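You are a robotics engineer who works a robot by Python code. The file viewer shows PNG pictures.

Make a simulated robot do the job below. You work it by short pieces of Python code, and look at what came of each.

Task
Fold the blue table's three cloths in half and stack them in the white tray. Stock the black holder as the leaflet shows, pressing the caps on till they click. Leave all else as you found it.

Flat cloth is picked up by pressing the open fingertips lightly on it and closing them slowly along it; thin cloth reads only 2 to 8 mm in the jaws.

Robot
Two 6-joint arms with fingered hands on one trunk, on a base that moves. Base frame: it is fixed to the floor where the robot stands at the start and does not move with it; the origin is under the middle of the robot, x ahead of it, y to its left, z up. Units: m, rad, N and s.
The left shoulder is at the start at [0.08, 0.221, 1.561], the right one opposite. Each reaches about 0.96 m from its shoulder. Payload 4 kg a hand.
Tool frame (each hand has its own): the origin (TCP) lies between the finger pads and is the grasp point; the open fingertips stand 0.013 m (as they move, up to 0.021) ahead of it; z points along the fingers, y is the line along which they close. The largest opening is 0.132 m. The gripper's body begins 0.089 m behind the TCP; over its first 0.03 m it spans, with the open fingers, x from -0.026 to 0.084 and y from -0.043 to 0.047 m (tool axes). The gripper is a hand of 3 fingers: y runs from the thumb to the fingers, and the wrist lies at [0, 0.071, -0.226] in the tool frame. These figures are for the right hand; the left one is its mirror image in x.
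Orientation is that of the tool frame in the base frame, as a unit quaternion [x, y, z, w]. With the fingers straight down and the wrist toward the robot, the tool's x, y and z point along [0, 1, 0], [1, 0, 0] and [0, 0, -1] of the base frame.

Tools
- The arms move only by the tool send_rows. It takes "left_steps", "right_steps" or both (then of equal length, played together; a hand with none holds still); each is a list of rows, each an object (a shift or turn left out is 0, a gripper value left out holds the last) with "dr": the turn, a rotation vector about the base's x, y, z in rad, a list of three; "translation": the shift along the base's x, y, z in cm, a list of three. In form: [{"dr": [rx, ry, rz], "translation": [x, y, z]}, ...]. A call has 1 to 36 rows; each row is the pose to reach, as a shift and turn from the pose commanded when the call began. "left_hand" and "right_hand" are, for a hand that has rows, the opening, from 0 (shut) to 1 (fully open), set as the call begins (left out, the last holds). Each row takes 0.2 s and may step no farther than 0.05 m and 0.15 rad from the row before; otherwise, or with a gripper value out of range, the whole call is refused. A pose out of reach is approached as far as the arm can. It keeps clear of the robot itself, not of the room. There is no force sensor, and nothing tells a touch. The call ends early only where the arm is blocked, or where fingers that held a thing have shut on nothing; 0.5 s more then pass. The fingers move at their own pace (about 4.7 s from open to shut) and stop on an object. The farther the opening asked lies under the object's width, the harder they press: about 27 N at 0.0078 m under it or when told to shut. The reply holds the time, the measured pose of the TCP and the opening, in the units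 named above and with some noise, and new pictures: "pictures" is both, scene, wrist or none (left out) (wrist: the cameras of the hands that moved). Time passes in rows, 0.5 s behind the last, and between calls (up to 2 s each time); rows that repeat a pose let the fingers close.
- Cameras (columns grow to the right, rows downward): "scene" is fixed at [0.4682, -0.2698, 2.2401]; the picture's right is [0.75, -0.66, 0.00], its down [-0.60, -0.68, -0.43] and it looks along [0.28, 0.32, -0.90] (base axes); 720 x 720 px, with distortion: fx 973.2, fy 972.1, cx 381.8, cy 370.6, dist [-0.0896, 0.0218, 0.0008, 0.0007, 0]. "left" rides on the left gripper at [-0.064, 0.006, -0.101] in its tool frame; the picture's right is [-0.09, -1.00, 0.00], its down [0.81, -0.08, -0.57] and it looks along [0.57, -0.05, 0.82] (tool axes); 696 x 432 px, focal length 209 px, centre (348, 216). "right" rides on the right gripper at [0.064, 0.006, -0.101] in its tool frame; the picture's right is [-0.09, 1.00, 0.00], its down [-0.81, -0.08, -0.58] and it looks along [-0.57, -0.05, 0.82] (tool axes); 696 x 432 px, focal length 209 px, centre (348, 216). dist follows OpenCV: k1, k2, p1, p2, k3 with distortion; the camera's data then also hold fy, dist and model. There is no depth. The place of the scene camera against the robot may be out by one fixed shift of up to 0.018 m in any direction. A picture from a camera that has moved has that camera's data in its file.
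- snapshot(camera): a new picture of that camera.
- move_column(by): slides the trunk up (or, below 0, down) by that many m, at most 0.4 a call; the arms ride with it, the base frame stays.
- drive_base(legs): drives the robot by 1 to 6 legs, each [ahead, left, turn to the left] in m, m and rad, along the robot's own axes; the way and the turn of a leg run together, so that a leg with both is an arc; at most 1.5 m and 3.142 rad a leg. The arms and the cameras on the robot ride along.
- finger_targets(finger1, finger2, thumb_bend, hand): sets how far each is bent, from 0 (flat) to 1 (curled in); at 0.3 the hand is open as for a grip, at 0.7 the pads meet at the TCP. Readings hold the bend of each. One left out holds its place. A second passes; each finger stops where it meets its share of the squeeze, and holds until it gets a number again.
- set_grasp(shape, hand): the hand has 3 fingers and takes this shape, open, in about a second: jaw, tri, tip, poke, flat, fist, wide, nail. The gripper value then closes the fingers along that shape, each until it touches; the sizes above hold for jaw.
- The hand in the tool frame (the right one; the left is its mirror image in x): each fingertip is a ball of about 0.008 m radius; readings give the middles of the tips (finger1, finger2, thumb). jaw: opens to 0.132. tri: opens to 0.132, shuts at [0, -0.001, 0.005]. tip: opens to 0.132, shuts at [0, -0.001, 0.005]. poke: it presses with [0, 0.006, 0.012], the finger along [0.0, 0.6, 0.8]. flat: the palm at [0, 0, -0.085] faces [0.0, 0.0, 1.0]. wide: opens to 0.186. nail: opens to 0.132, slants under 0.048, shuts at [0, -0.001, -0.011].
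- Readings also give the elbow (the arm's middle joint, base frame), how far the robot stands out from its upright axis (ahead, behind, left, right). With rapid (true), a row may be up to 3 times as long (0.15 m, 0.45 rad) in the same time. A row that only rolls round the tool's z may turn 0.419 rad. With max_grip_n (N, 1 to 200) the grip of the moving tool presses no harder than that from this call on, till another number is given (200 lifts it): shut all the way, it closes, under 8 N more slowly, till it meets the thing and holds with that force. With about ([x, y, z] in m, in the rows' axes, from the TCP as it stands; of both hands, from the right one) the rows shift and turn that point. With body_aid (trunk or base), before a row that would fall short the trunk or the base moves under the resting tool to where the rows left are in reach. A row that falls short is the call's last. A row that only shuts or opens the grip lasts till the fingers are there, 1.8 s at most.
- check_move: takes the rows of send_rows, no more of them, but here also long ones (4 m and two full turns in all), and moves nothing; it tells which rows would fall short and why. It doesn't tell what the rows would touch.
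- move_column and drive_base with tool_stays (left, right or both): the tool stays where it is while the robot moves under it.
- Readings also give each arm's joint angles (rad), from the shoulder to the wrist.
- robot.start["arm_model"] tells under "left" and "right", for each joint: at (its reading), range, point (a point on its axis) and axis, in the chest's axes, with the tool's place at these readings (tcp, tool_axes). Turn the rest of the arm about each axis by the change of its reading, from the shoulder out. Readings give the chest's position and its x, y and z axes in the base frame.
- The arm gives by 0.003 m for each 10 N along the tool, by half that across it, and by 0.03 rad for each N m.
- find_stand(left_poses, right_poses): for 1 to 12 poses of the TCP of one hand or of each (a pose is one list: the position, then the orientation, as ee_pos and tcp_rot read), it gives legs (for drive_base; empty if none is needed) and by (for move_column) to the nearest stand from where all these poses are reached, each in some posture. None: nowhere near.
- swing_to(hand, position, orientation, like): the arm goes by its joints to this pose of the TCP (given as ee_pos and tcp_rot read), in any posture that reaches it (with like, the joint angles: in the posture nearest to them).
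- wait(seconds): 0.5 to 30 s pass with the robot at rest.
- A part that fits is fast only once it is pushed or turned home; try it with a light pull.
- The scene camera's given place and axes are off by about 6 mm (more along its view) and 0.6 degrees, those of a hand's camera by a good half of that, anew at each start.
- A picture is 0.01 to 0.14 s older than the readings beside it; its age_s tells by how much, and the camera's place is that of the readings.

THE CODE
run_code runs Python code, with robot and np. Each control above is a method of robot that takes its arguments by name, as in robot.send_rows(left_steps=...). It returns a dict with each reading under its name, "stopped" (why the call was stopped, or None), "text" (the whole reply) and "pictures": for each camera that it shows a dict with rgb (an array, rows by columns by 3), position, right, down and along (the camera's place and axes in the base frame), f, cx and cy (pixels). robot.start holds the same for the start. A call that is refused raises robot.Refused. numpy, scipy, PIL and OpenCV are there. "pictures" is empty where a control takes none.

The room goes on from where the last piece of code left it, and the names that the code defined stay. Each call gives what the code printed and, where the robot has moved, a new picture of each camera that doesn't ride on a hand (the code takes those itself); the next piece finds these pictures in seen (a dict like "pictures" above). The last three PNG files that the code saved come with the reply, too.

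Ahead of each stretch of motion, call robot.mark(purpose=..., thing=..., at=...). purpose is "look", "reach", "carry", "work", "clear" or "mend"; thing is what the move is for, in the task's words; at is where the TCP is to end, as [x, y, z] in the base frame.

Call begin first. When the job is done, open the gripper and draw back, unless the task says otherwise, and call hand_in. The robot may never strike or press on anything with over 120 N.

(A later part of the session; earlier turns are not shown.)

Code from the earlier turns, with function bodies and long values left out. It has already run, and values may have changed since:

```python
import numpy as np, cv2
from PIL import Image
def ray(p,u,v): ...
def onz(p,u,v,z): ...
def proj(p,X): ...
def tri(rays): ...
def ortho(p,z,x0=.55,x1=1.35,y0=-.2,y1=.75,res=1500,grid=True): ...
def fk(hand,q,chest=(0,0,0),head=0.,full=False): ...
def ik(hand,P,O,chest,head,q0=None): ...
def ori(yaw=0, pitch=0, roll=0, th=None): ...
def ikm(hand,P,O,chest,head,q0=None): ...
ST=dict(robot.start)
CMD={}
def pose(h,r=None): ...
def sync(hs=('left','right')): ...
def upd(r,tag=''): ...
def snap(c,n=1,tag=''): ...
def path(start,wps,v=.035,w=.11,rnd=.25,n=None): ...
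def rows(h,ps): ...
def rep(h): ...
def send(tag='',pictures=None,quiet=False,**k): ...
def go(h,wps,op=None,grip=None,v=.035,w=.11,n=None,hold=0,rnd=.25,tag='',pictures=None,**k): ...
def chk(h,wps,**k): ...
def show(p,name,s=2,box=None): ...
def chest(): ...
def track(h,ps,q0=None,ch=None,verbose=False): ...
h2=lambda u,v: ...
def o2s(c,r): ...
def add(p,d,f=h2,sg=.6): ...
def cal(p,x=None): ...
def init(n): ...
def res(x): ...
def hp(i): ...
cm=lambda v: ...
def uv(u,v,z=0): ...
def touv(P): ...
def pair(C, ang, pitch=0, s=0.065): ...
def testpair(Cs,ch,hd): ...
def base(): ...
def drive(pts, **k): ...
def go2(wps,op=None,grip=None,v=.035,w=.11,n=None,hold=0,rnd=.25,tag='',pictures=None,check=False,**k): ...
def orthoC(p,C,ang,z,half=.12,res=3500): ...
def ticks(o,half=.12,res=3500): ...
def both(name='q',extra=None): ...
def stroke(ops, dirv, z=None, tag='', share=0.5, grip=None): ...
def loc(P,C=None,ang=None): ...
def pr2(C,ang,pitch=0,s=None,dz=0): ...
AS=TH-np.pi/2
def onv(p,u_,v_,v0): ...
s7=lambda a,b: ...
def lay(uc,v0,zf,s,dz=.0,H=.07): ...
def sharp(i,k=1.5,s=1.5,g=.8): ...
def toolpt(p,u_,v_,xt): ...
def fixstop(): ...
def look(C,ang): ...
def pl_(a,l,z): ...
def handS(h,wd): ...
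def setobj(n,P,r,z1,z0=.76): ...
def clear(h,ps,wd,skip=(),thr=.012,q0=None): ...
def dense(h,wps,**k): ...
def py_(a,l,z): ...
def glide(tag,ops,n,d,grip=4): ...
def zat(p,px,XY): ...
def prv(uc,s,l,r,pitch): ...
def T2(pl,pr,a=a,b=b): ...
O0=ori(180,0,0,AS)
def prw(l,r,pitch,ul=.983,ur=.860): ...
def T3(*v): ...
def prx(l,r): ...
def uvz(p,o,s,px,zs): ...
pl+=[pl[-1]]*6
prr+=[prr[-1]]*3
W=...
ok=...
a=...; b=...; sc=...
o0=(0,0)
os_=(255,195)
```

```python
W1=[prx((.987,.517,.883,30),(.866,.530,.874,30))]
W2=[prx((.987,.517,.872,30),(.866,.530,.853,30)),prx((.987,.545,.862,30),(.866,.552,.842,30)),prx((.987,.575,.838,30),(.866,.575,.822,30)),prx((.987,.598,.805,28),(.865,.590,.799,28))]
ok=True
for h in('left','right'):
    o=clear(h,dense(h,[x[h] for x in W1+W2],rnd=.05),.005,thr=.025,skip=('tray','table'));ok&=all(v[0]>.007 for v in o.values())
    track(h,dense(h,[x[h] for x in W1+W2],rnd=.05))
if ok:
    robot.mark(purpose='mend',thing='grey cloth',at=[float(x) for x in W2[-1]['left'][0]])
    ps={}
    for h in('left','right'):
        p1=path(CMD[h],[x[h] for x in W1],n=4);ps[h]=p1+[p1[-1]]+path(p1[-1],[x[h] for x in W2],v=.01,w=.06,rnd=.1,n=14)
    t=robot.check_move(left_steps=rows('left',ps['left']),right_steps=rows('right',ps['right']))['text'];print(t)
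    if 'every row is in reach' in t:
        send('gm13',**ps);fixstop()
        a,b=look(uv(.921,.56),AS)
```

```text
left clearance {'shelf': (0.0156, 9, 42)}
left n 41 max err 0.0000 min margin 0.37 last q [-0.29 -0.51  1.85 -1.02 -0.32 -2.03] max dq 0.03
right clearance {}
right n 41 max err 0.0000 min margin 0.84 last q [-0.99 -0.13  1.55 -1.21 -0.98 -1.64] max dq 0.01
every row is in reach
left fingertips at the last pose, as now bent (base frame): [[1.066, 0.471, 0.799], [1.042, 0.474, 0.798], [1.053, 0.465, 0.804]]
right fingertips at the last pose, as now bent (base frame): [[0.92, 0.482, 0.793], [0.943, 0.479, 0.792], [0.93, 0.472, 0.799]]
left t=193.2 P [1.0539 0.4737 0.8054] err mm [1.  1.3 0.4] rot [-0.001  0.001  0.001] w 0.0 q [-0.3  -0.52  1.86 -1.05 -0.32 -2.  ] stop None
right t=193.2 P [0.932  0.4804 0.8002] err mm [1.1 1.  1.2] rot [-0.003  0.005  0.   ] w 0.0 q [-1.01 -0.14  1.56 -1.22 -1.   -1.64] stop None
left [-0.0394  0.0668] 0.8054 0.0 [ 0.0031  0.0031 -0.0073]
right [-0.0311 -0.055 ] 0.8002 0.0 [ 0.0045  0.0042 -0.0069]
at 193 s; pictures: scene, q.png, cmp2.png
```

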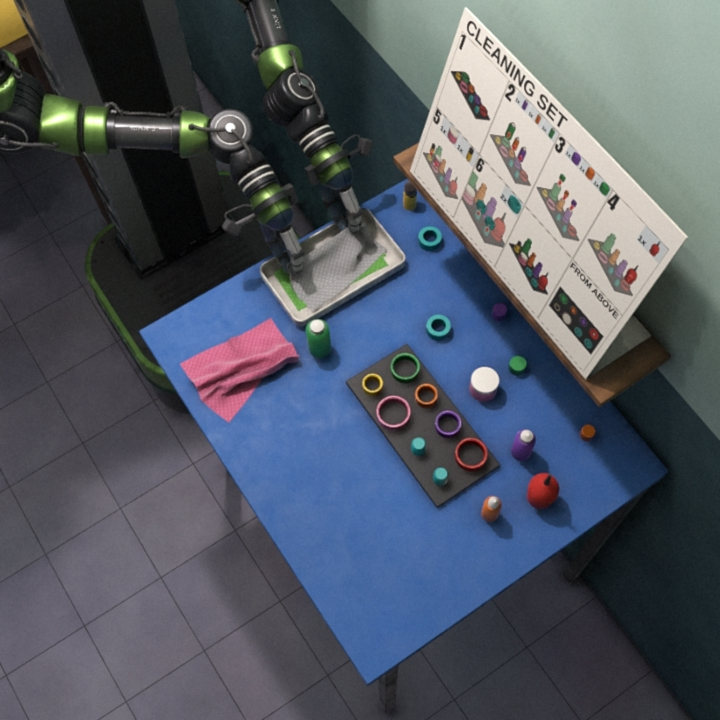

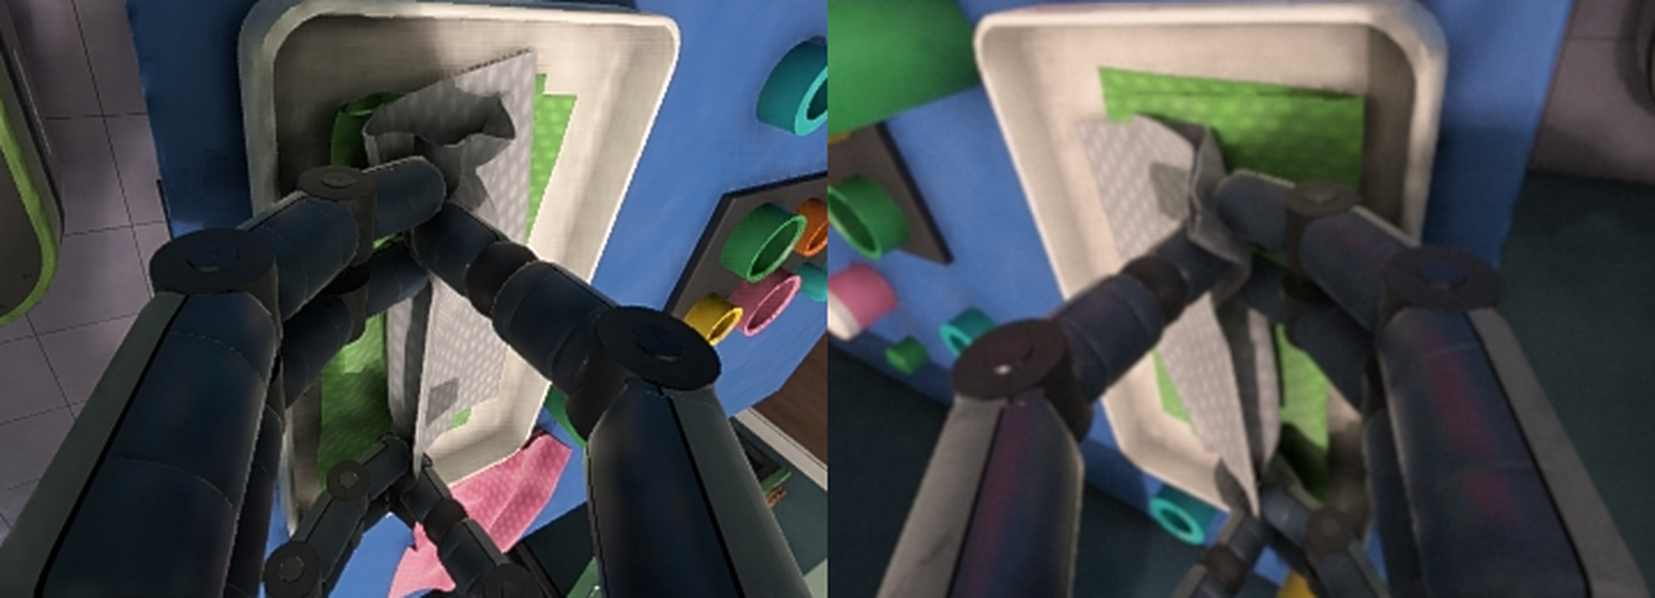

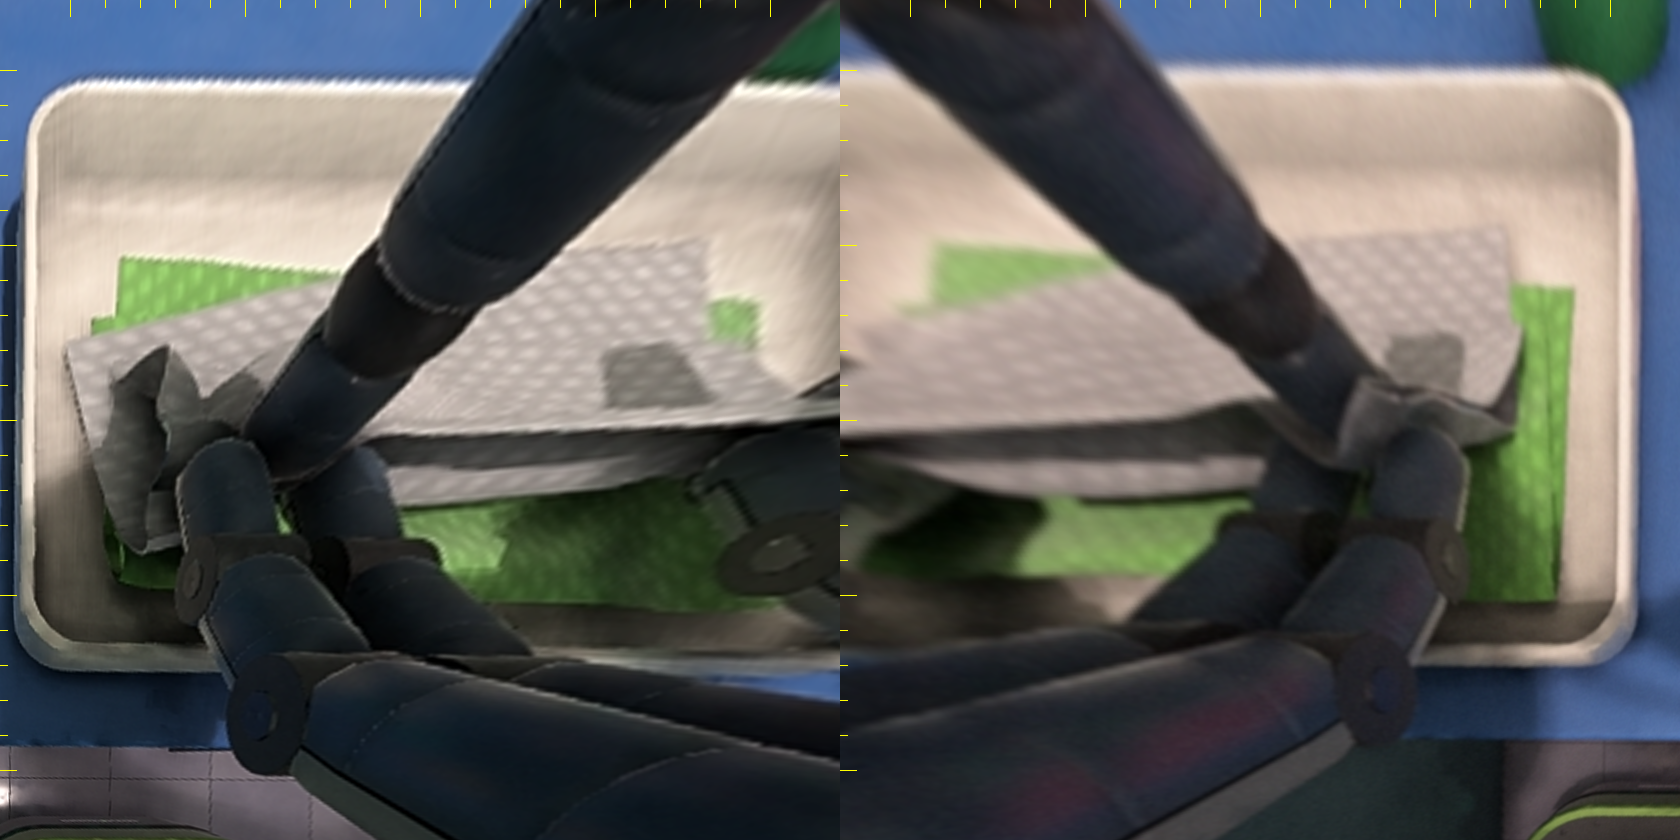

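```python
uc=.692;s_=.061
def prt(l,r,p): return prx((uc+s_,l[0],l[1],p),(uc-s_,r[0],r[1],p))
WB=[prx((.80,.575,.905,10),(.678,.575,.905,10)),prt((.52,.905),(.52,.90),5),prt((.42,.885),(.42,.872),0),prt((.392,.867),(.392,.852),0),prt((.345,.852),(.350,.839),15),prt((.305,.822),(.322,.818),30),prt((.297,.800),(.311,.799),25)]
Wl=[prx((.987,.595,.85,22),(.865,.595,.85,22)),prx((.980,.600,.905,15),(.858,.600,.905,15))]
for h in('left','right'):
    clear(h,dense(h,[x[h] for x in Wl]),.005,thr=.025,skip=('tray','table'));q=track(h,dense(h,[x[h] for x in Wl]))
    for bu,bv in((.756,.971),(.77,.975),(.785,.98)):
        sh=uv(bu,bv,0)-base()[0];st=(Wl[-1][h][0]+sh,Wl[-1][h][1])
        ps=[st]+path(st,[x[h] for x in WB],n=40)
        ps+=[(uv(uc+(.07 if h=='left' else -.07),.30,.774),O0),(uv(uc+(.07 if h=='left' else -.07),.33,.945),O0)]
        print(bu,bv,end=' ');track(h,ps,q0=q,ch=(uv(bu,bv,1.431),AS))
        if bu==.77: clear(h,ps,.005,thr=.03,skip=('table',))
```

```text
left clearance {}
left n 41 max err 0.0000 min margin 0.22 last q [-0.27 -0.44  2.21 -0.3  -0.84 -2.78] max dq 0.05
0.756 0.971 left n 43 max err 0.0000 min margin 0.22 last q [-0.41  0.46  1.39 -0.28 -1.21 -2.72] max dq 0.88
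0.77 0.975 left n 43 max err 0.0000 min margin 0.22 last q [-0.43  0.49  1.35 -0.29 -1.2  -2.7 ] max dq 1.07
left clearance {}
0.785 0.98 left n 43 max err 0.0066 min margin 0.18 last q [-0.45  0.52  1.29 -0.31 -1.18 -2.67] max dq 1.08
right clearance {}
right n 41 max err 0.0000 min margin 0.62 last q [-0.9  -0.12  1.94 -0.75 -1.22 -2.2 ] max dq 0.02
0.756 0.971 right n 43 max err 0.0000 min margin 0.04 last q [-0.17  0.36  1.55 -0.12 -1.22 -2.97] max dq 0.71
0.77 0.975 right n 43 max err 0.0000 min margin 0.01 last q [-0.15  0.37  1.54 -0.1  -1.21 -3.  ] max dq 0.71
right clearance {}
0.785 0.98 right n 43 max err 0.0039 min margin 0.00 last q [-0.12  0.37  1.53 -0.1  -1.21 -3.  ] max dq 0.72
at 193 s; pictures: none, as the robot has not moved
```

```python
robot.mark(purpose='mend',thing='grey cloth',at=[float(x) for x in WB[-1]['left'][0]])
go2(Wl,v=.025,w=.09,check=True,tag='gb1');fixstop()
drive([(uv(.756,.971,0),AS)])
r=go2(WB[:3],v=.035,w=.09,check=True,tag='gb2');fixstop()
if r:
    a,b=both()
```

```text
left t=195.2 P [1.0472 0.476  0.9053] err mm [1.  0.8 0.3] rot [-0.001  0.002 -0.002] w 0.0 q [-0.27 -0.46  2.22 -0.3  -0.83 -2.78] stop None
right t=195.2 P [0.9256 0.4906 0.906 ] err mm [0.5 0.4 1. ] rot [-0.003  0.002 -0.   ] w 0.0 q [-0.92 -0.13  1.96 -0.76 -1.23 -2.19] stop None
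legs [[0.038, -0.061, -0.001]] -> [0.7581 0.972 ] -1.6955234374247057 t 197.2 None
left t=201.1 P [0.7981 0.3242 0.8847] err mm [-0.7 -0.2 -0.3] rot [-0.002 -0.002 -0.001] w 0.0 q [-0.51  0.21  1.58 -0.35 -1.18 -2.6 ] stop None
right t=201.1 P [0.6769 0.3388 0.8712] err mm [-0.9 -0.6 -0.8] rot [-0.004  0.004  0.003] w 0.0 q [-0.24  0.08  1.71 -0.17 -1.1  -2.89] stop None
at 201 s; pictures: scene, l.png, r.png
```

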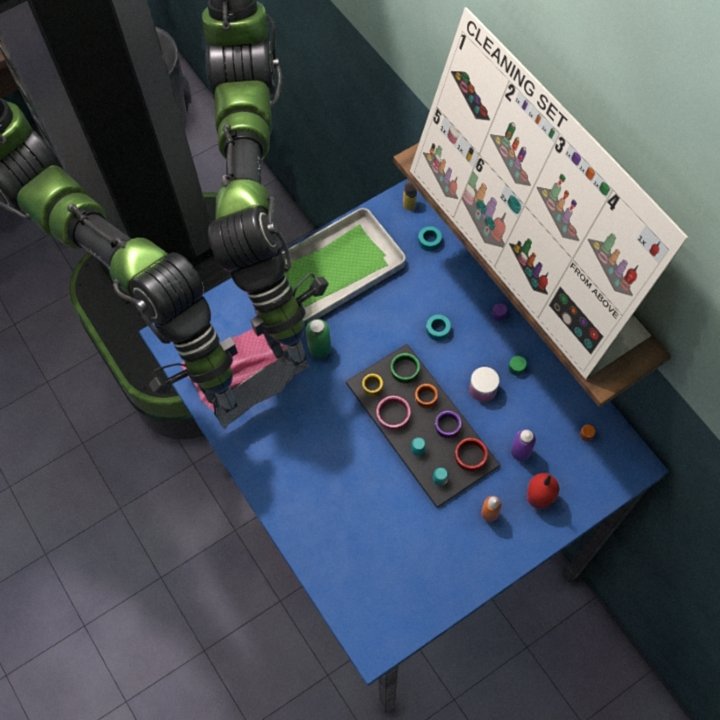

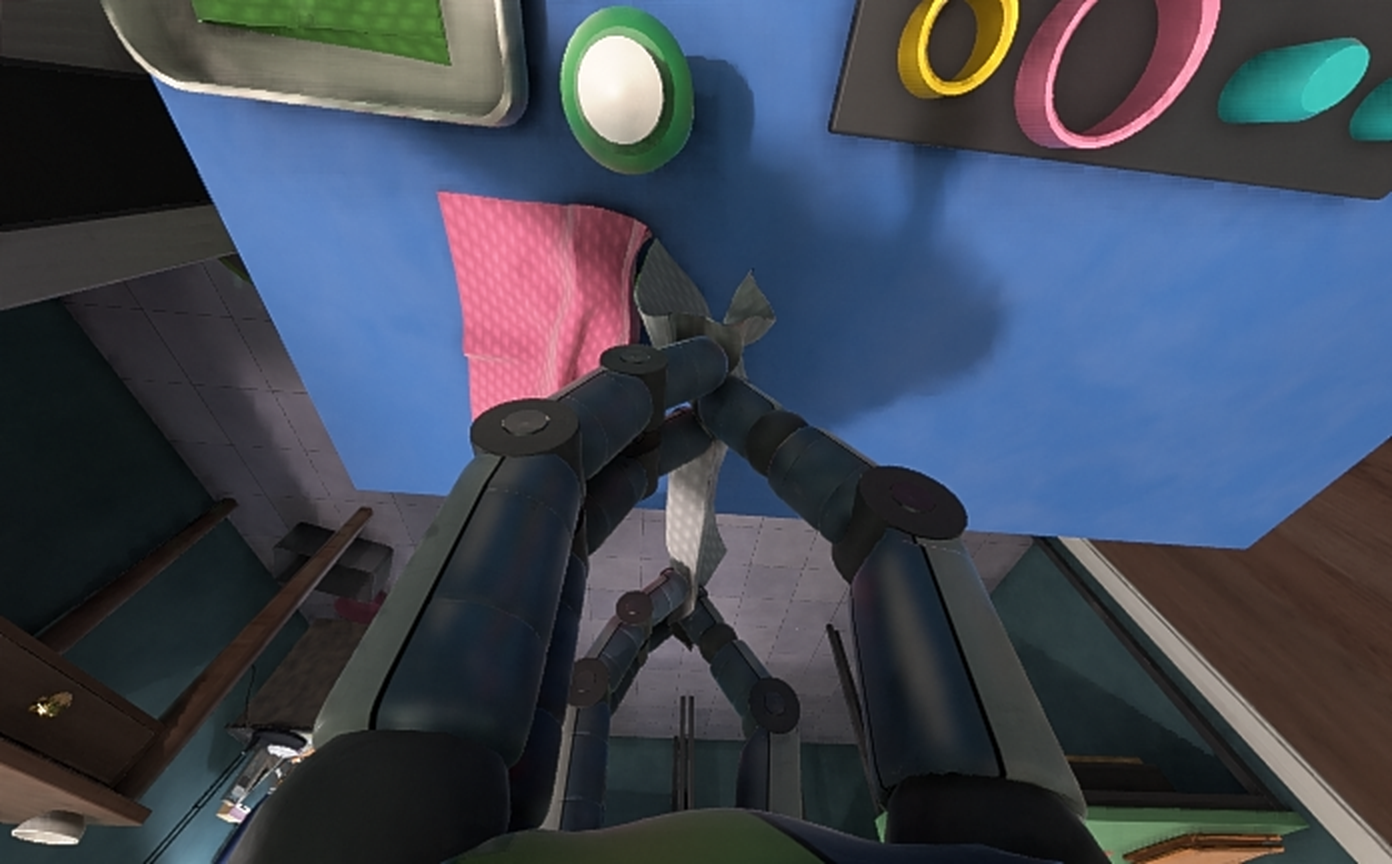

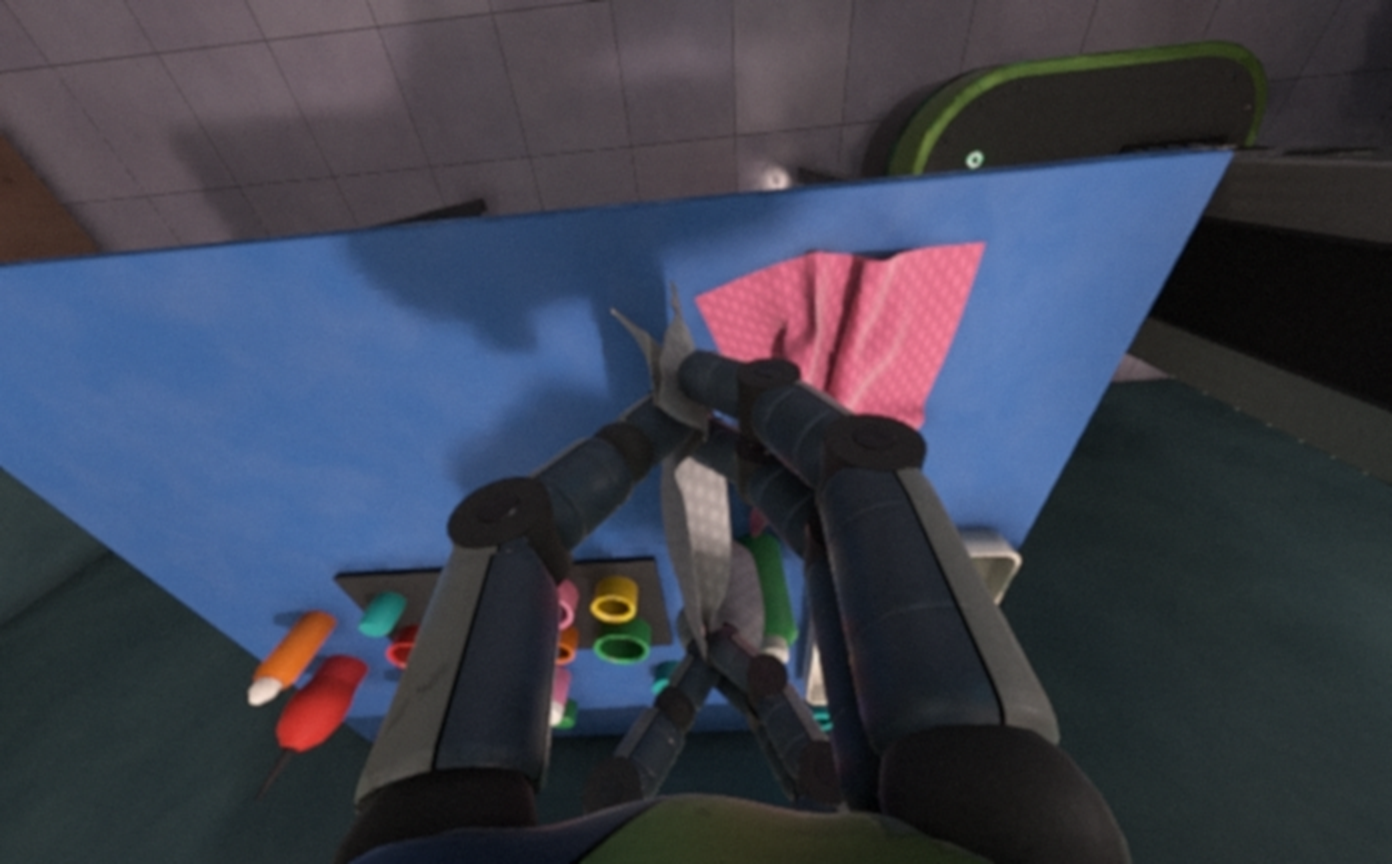

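```python
s_=.060
WB=[prt((.388,.875),(.402,.858),0),prt((.371,.864),(.390,.849),2),prt((.340,.846),(.356,.839),15),prt((.311,.819),(.322,.816),30),prt((.299,.799),(.311,.798),22)]
for h in('left','right'): track(h,dense(h,[x[h] for x in WB]))
r=go2(WB,v=.012,w=.07,rnd=.1,check=True,tag='gb3');fixstop()
Cg2=uv(.692,.305)
a,b=look(Cg2,AS)
```

```text
left n 41 max err 0.0000 min margin 0.39 last q [-0.46  0.38  0.96 -0.96 -0.5  -2.01] max dq 0.07
right n 41 max err 0.0000 min margin 0.12 last q [-0.22  0.2   1.21 -0.53 -0.39 -2.54] max dq 0.07
left t=204.8 P [0.7826 0.2037 0.798 ] err mm [-0.4 -0.8 -1. ] rot [-0.001 -0.002 -0.001] w 0.0 q [-0.47  0.37  0.98 -0.96 -0.51 -2.01] stop None
right t=204.8 P [0.6647 0.2306 0.7972] err mm [-0.7 -0.5 -0.8] rot [-0.001 -0.002 -0.001] w 0.0 q [-0.22  0.19  1.23 -0.53 -0.39 -2.54] stop None
left [0.0068 0.0597] 0.798 0.0 [ 0.0031  0.0031 -0.0073]
right [-0.0054 -0.0606] 0.7972 0.0 [ 0.0045  0.0036 -0.0069]
at 205 s; pictures: scene, q.png, cmp2.png
```

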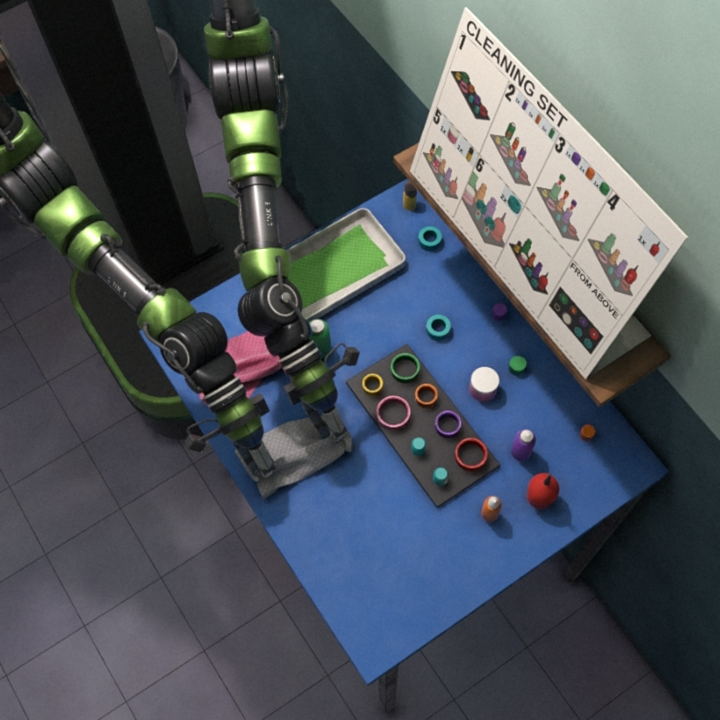

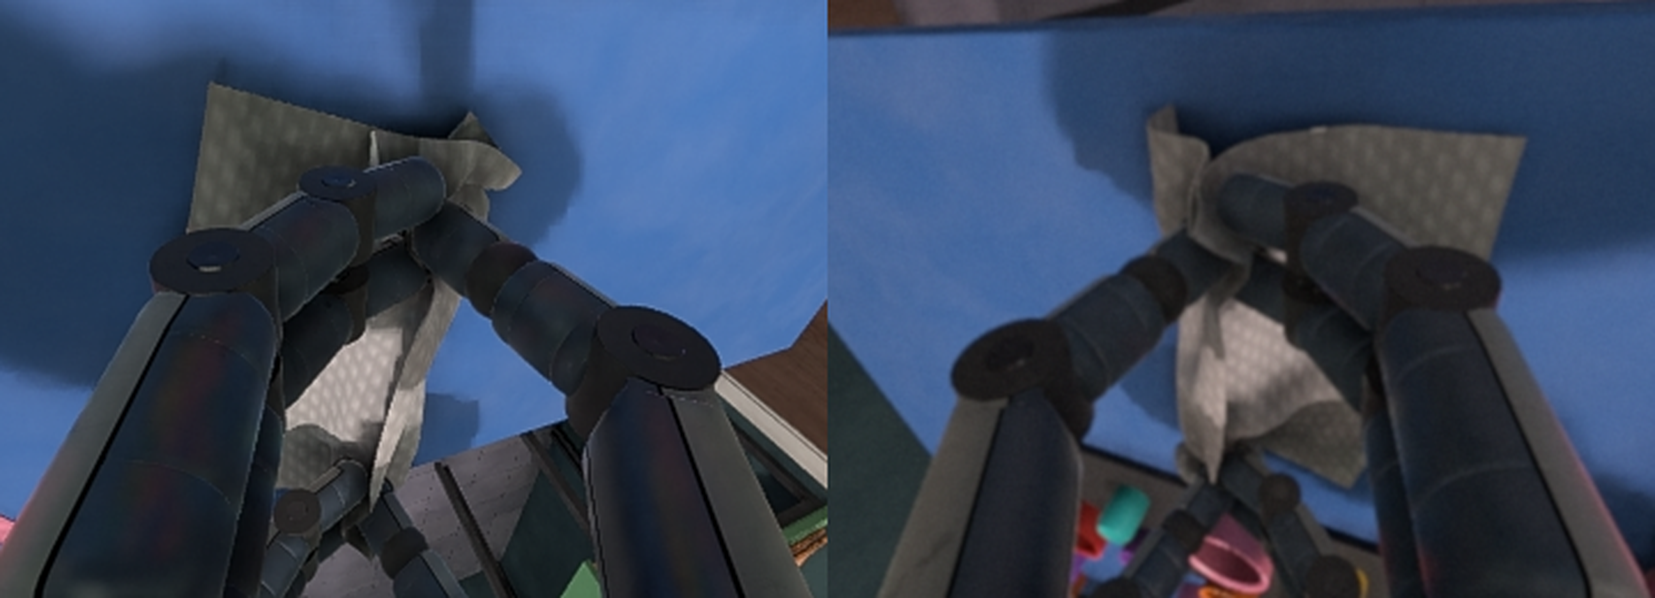

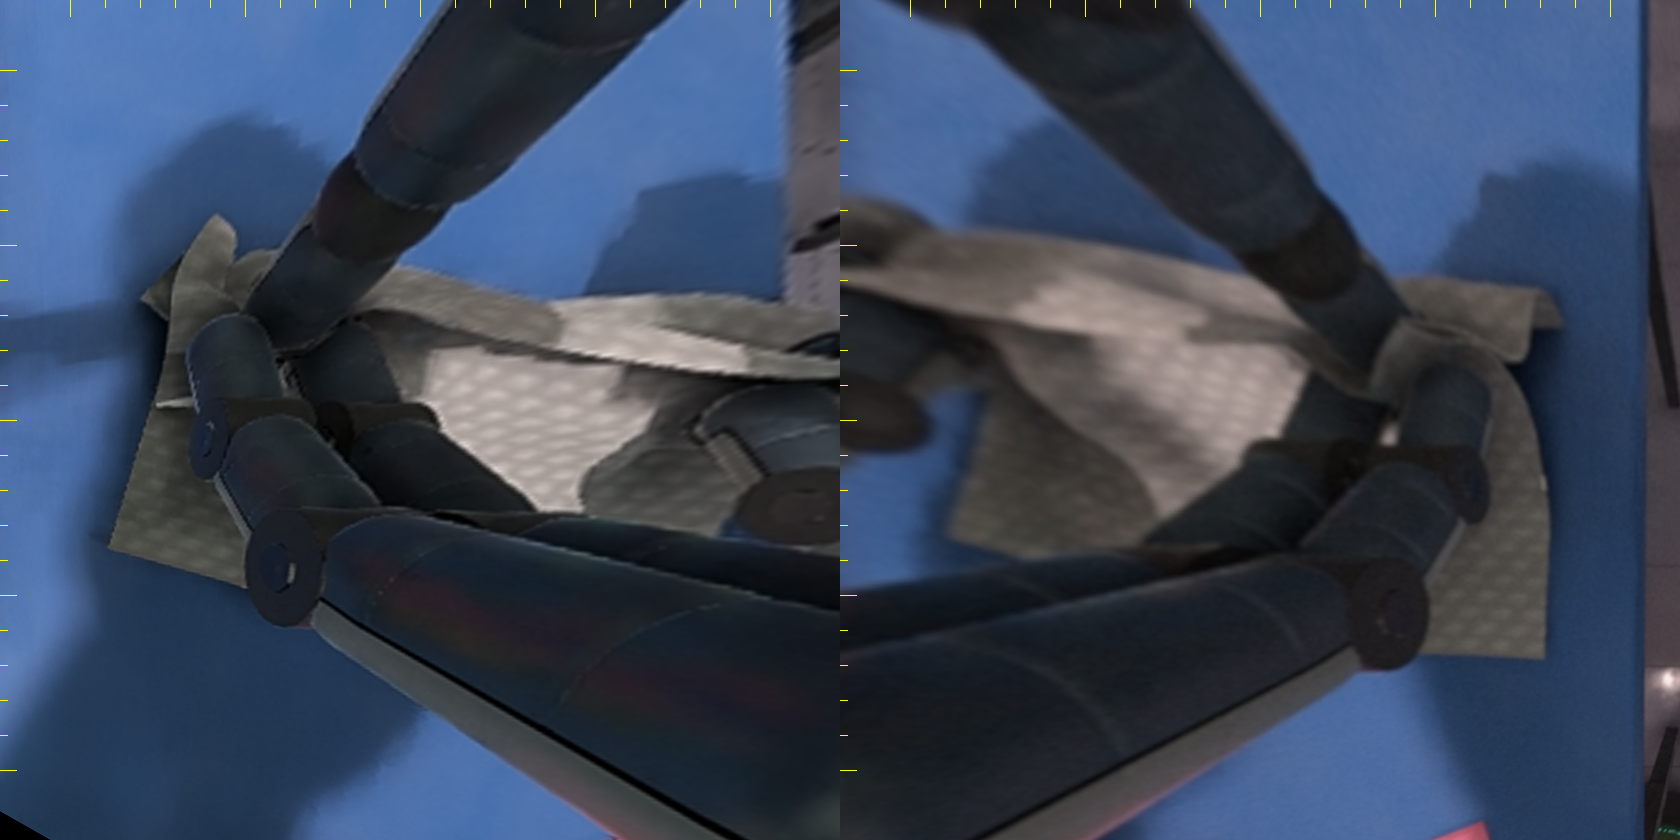

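```python
a=snap('left',8);b=snap('right',12);sc=snap('scene',8)
A=Image.fromarray(sharp(a['rgb'],1,1.2,.55)).crop((250,120,410,330)).resize((800,1050),Image.BICUBIC)
B=Image.fromarray(sharp(b['rgb'],2,1.5,.55)).crop((295,120,455,330)).resize((800,1050),Image.BICUBIC)
Image.fromarray(np.hstack([np.array(A),np.array(B)])).save('z.png')
show(sharp(sc['rgb'],1,1.2,.6),'s',8,(225,395,370,510))
```

```text
at 205 s; pictures: z.png, s.png
```

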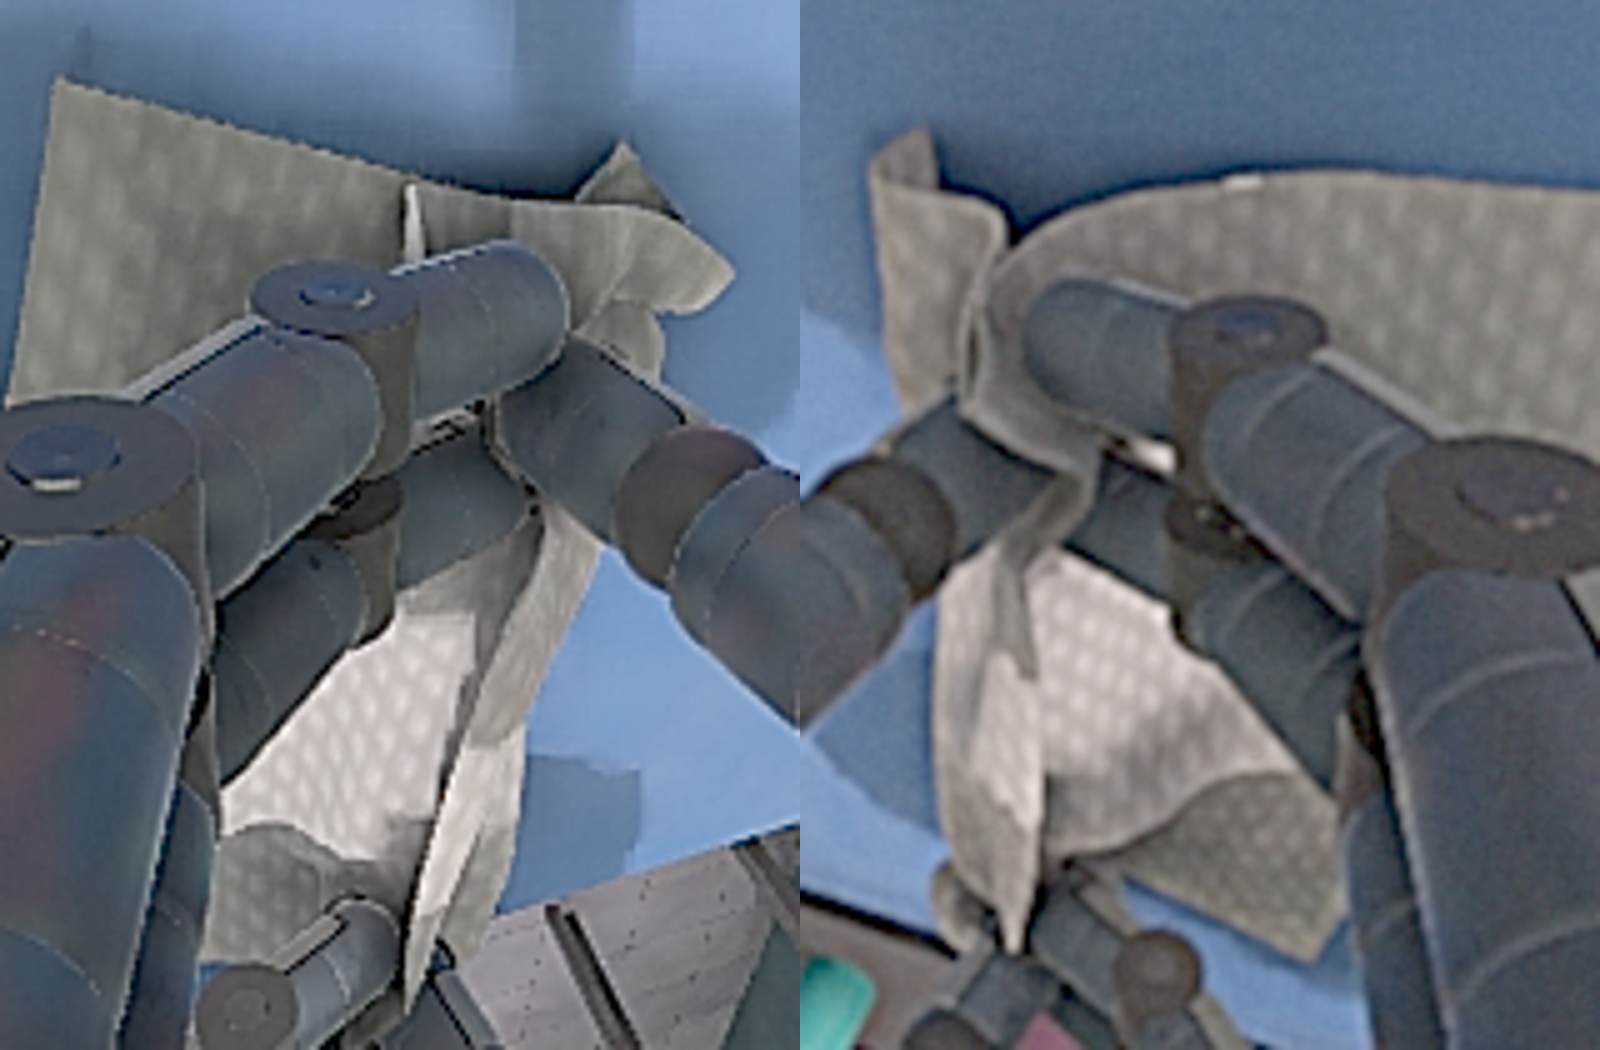

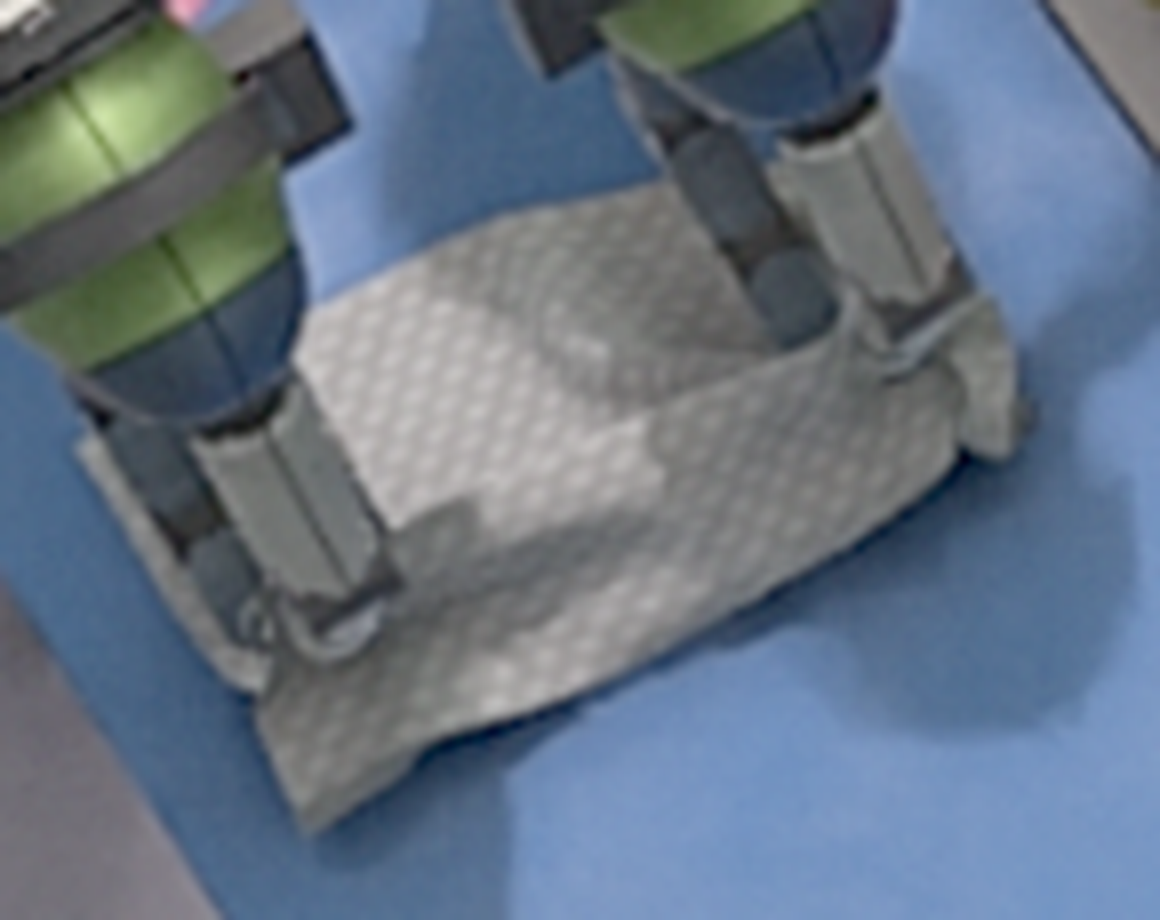

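```python
W1=[prt((.282,.832),(.292,.831),30)]
W2=[prt((.285,.814),(.295,.810),30),prt((.303,.796),(.312,.794),25),prt((.318,.784),(.326,.784),12)]
ps={}
for h in('left','right'):
    p1=path(CMD[h],[x[h] for x in W1],n=5);ps[h]=p1+[p1[-1]]+path(p1[-1],[x[h] for x in W2],v=.01,w=.06,rnd=.1,n=9)
    track(h,ps[h])
t=robot.check_move(left_steps=rows('left',ps['left']),right_steps=rows('right',ps['right']))['text']
if 'every row is in reach' in t:
    robot.mark(purpose='mend',thing='grey cloth',at=[float(x) for x in W2[-1]['left'][0]])
    send('gb4',**ps);fixstop()
    a,b=look(Cg2,AS)
else: print(t)
```

```text
left n 15 max err 0.0000 min margin 0.73 last q [-0.45  0.42  0.93 -0.67 -0.59 -2.27] max dq 0.16
right n 15 max err 0.0000 min margin 0.27 last q [-0.21  0.25  1.17 -0.32 -0.55 -2.73] max dq 0.14
left t=208.3 P [0.7846 0.2227 0.7834] err mm [-0.7 -0.6 -0.6] rot [ 0.001 -0.001 -0.002] w 0.0 q [-0.46  0.4   0.95 -0.66 -0.6  -2.28] stop None
right t=208.3 P [0.6664 0.2452 0.7835] err mm [-0.8 -0.8 -0.5] rot [ 0.001 -0.001 -0.002] w 0.0 q [-0.21  0.24  1.19 -0.32 -0.56 -2.73] stop None
left [-0.0123  0.0593] 0.7834 0.0 [ 0.0031  0.0031 -0.0073]
right [-0.0201 -0.0607] 0.7835 0.0 [ 0.0045  0.0029 -0.0069]
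at 208 s; pictures: scene, q.png, cmp2.png
```

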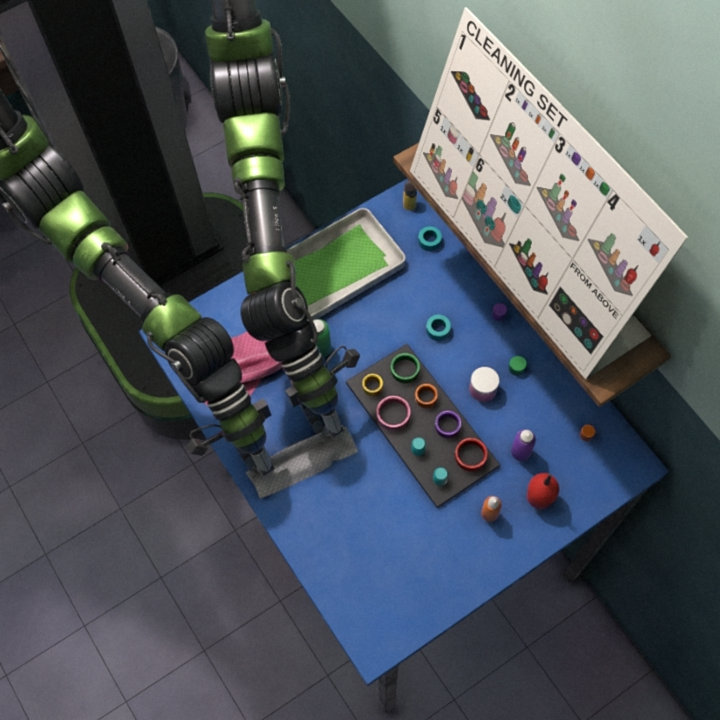

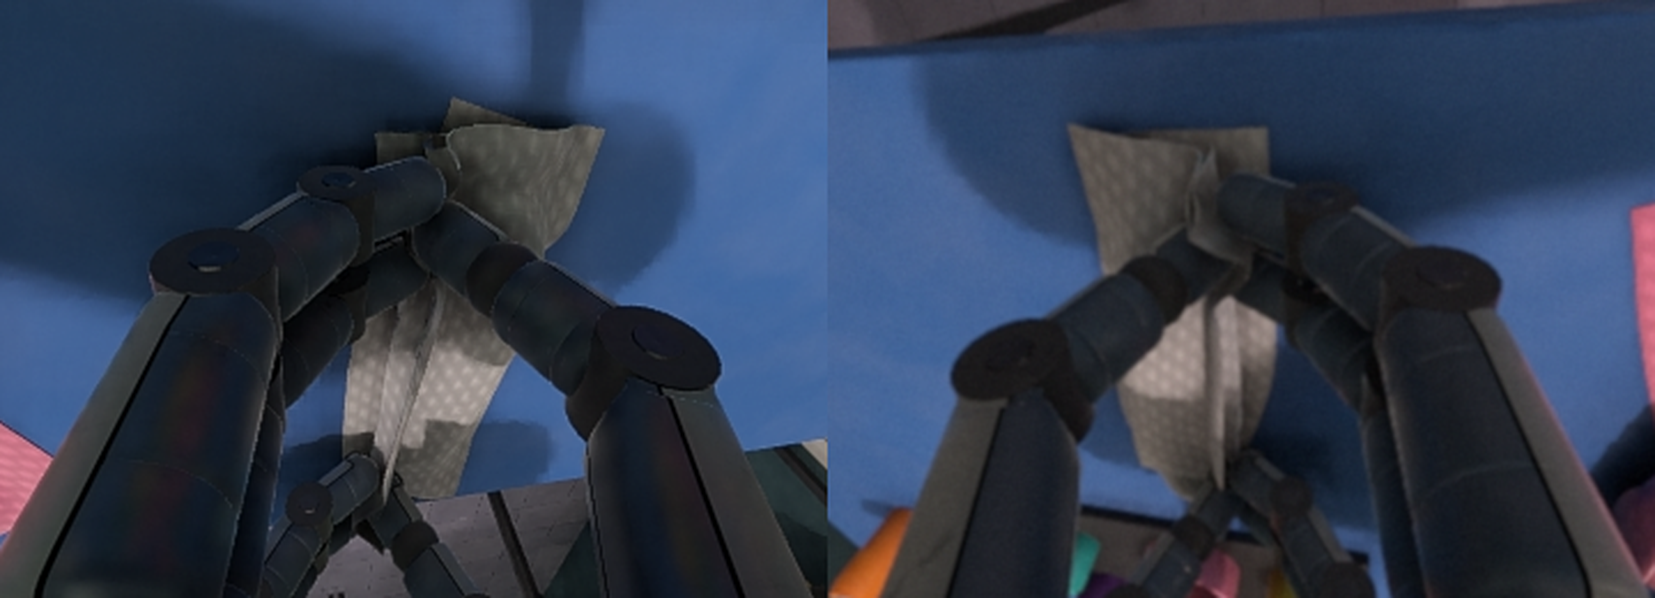

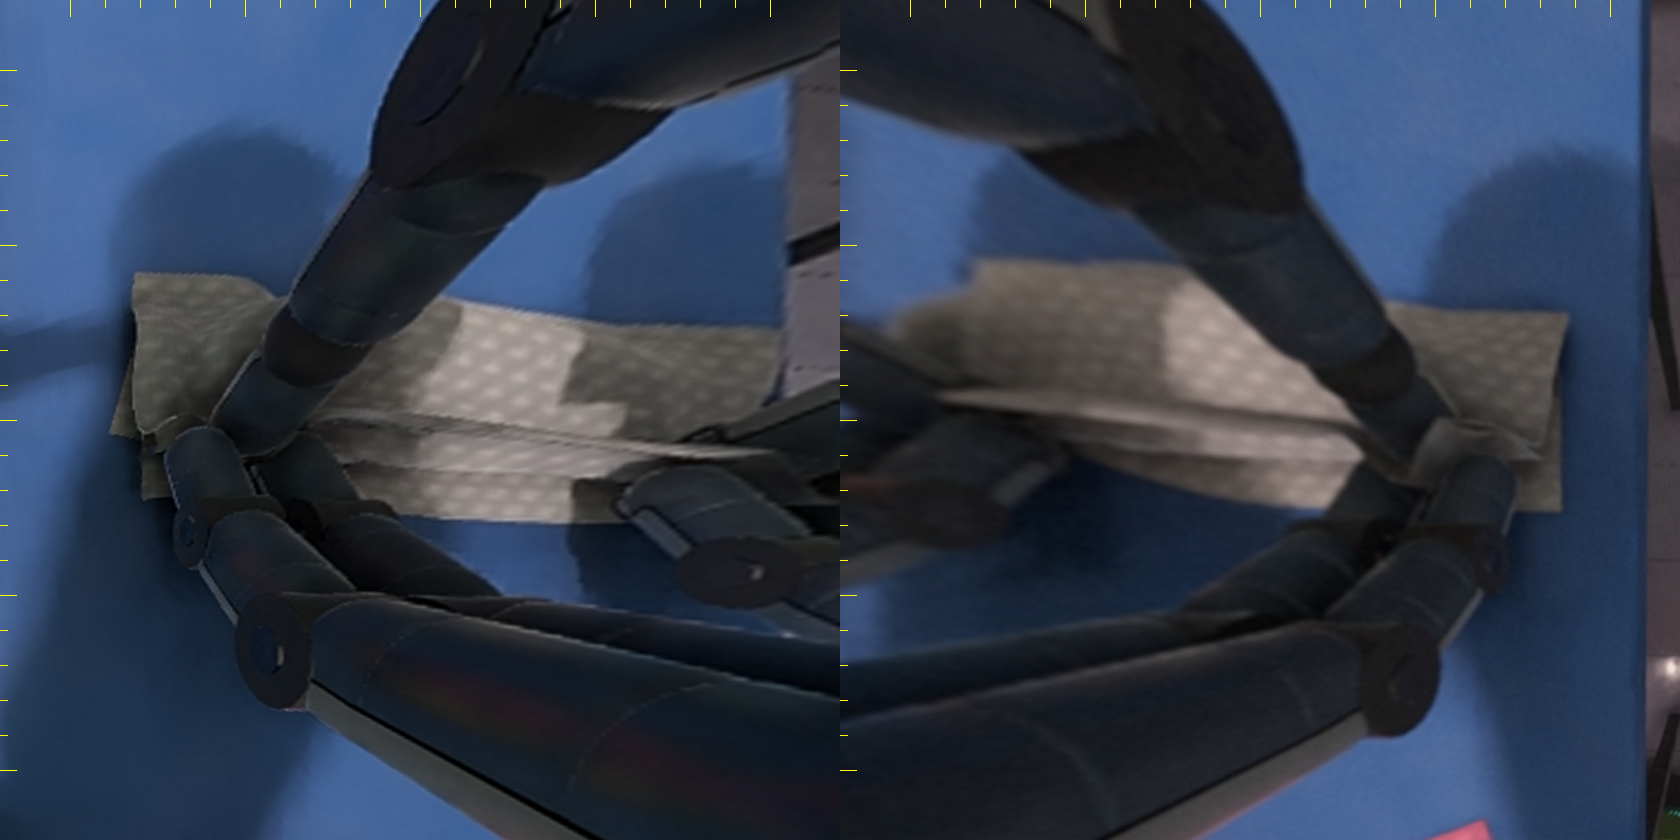

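```python
a=snap('left',8);b=snap('right',12);sc=snap('scene',8)
print(pose('left')[0],CMD['left'][0],pose('right')[0],CMD['right'][0],ST['clock'])
A=Image.fromarray(sharp(a['rgb'],1,1.2,.55)).crop((295,130,445,330)).resize((750,1000),Image.BICUBIC)
B=Image.fromarray(sharp(b['rgb'],2,1.5,.55)).crop((260,130,410,330)).resize((750,1000),Image.BICUBIC)
Image.fromarray(np.hstack([np.array(A),np.array(B)])).save('z.png')
show(sharp(sc['rgb'],1,1.2,.6),'s',8,(225,395,370,510))
```

```text
[0.7846 0.2227 0.7834] [0.7853 0.2233 0.784 ] [0.6664 0.2452 0.7835] [0.6672 0.246  0.784 ] 208.3
at 208 s; pictures: z.png, s.png
```

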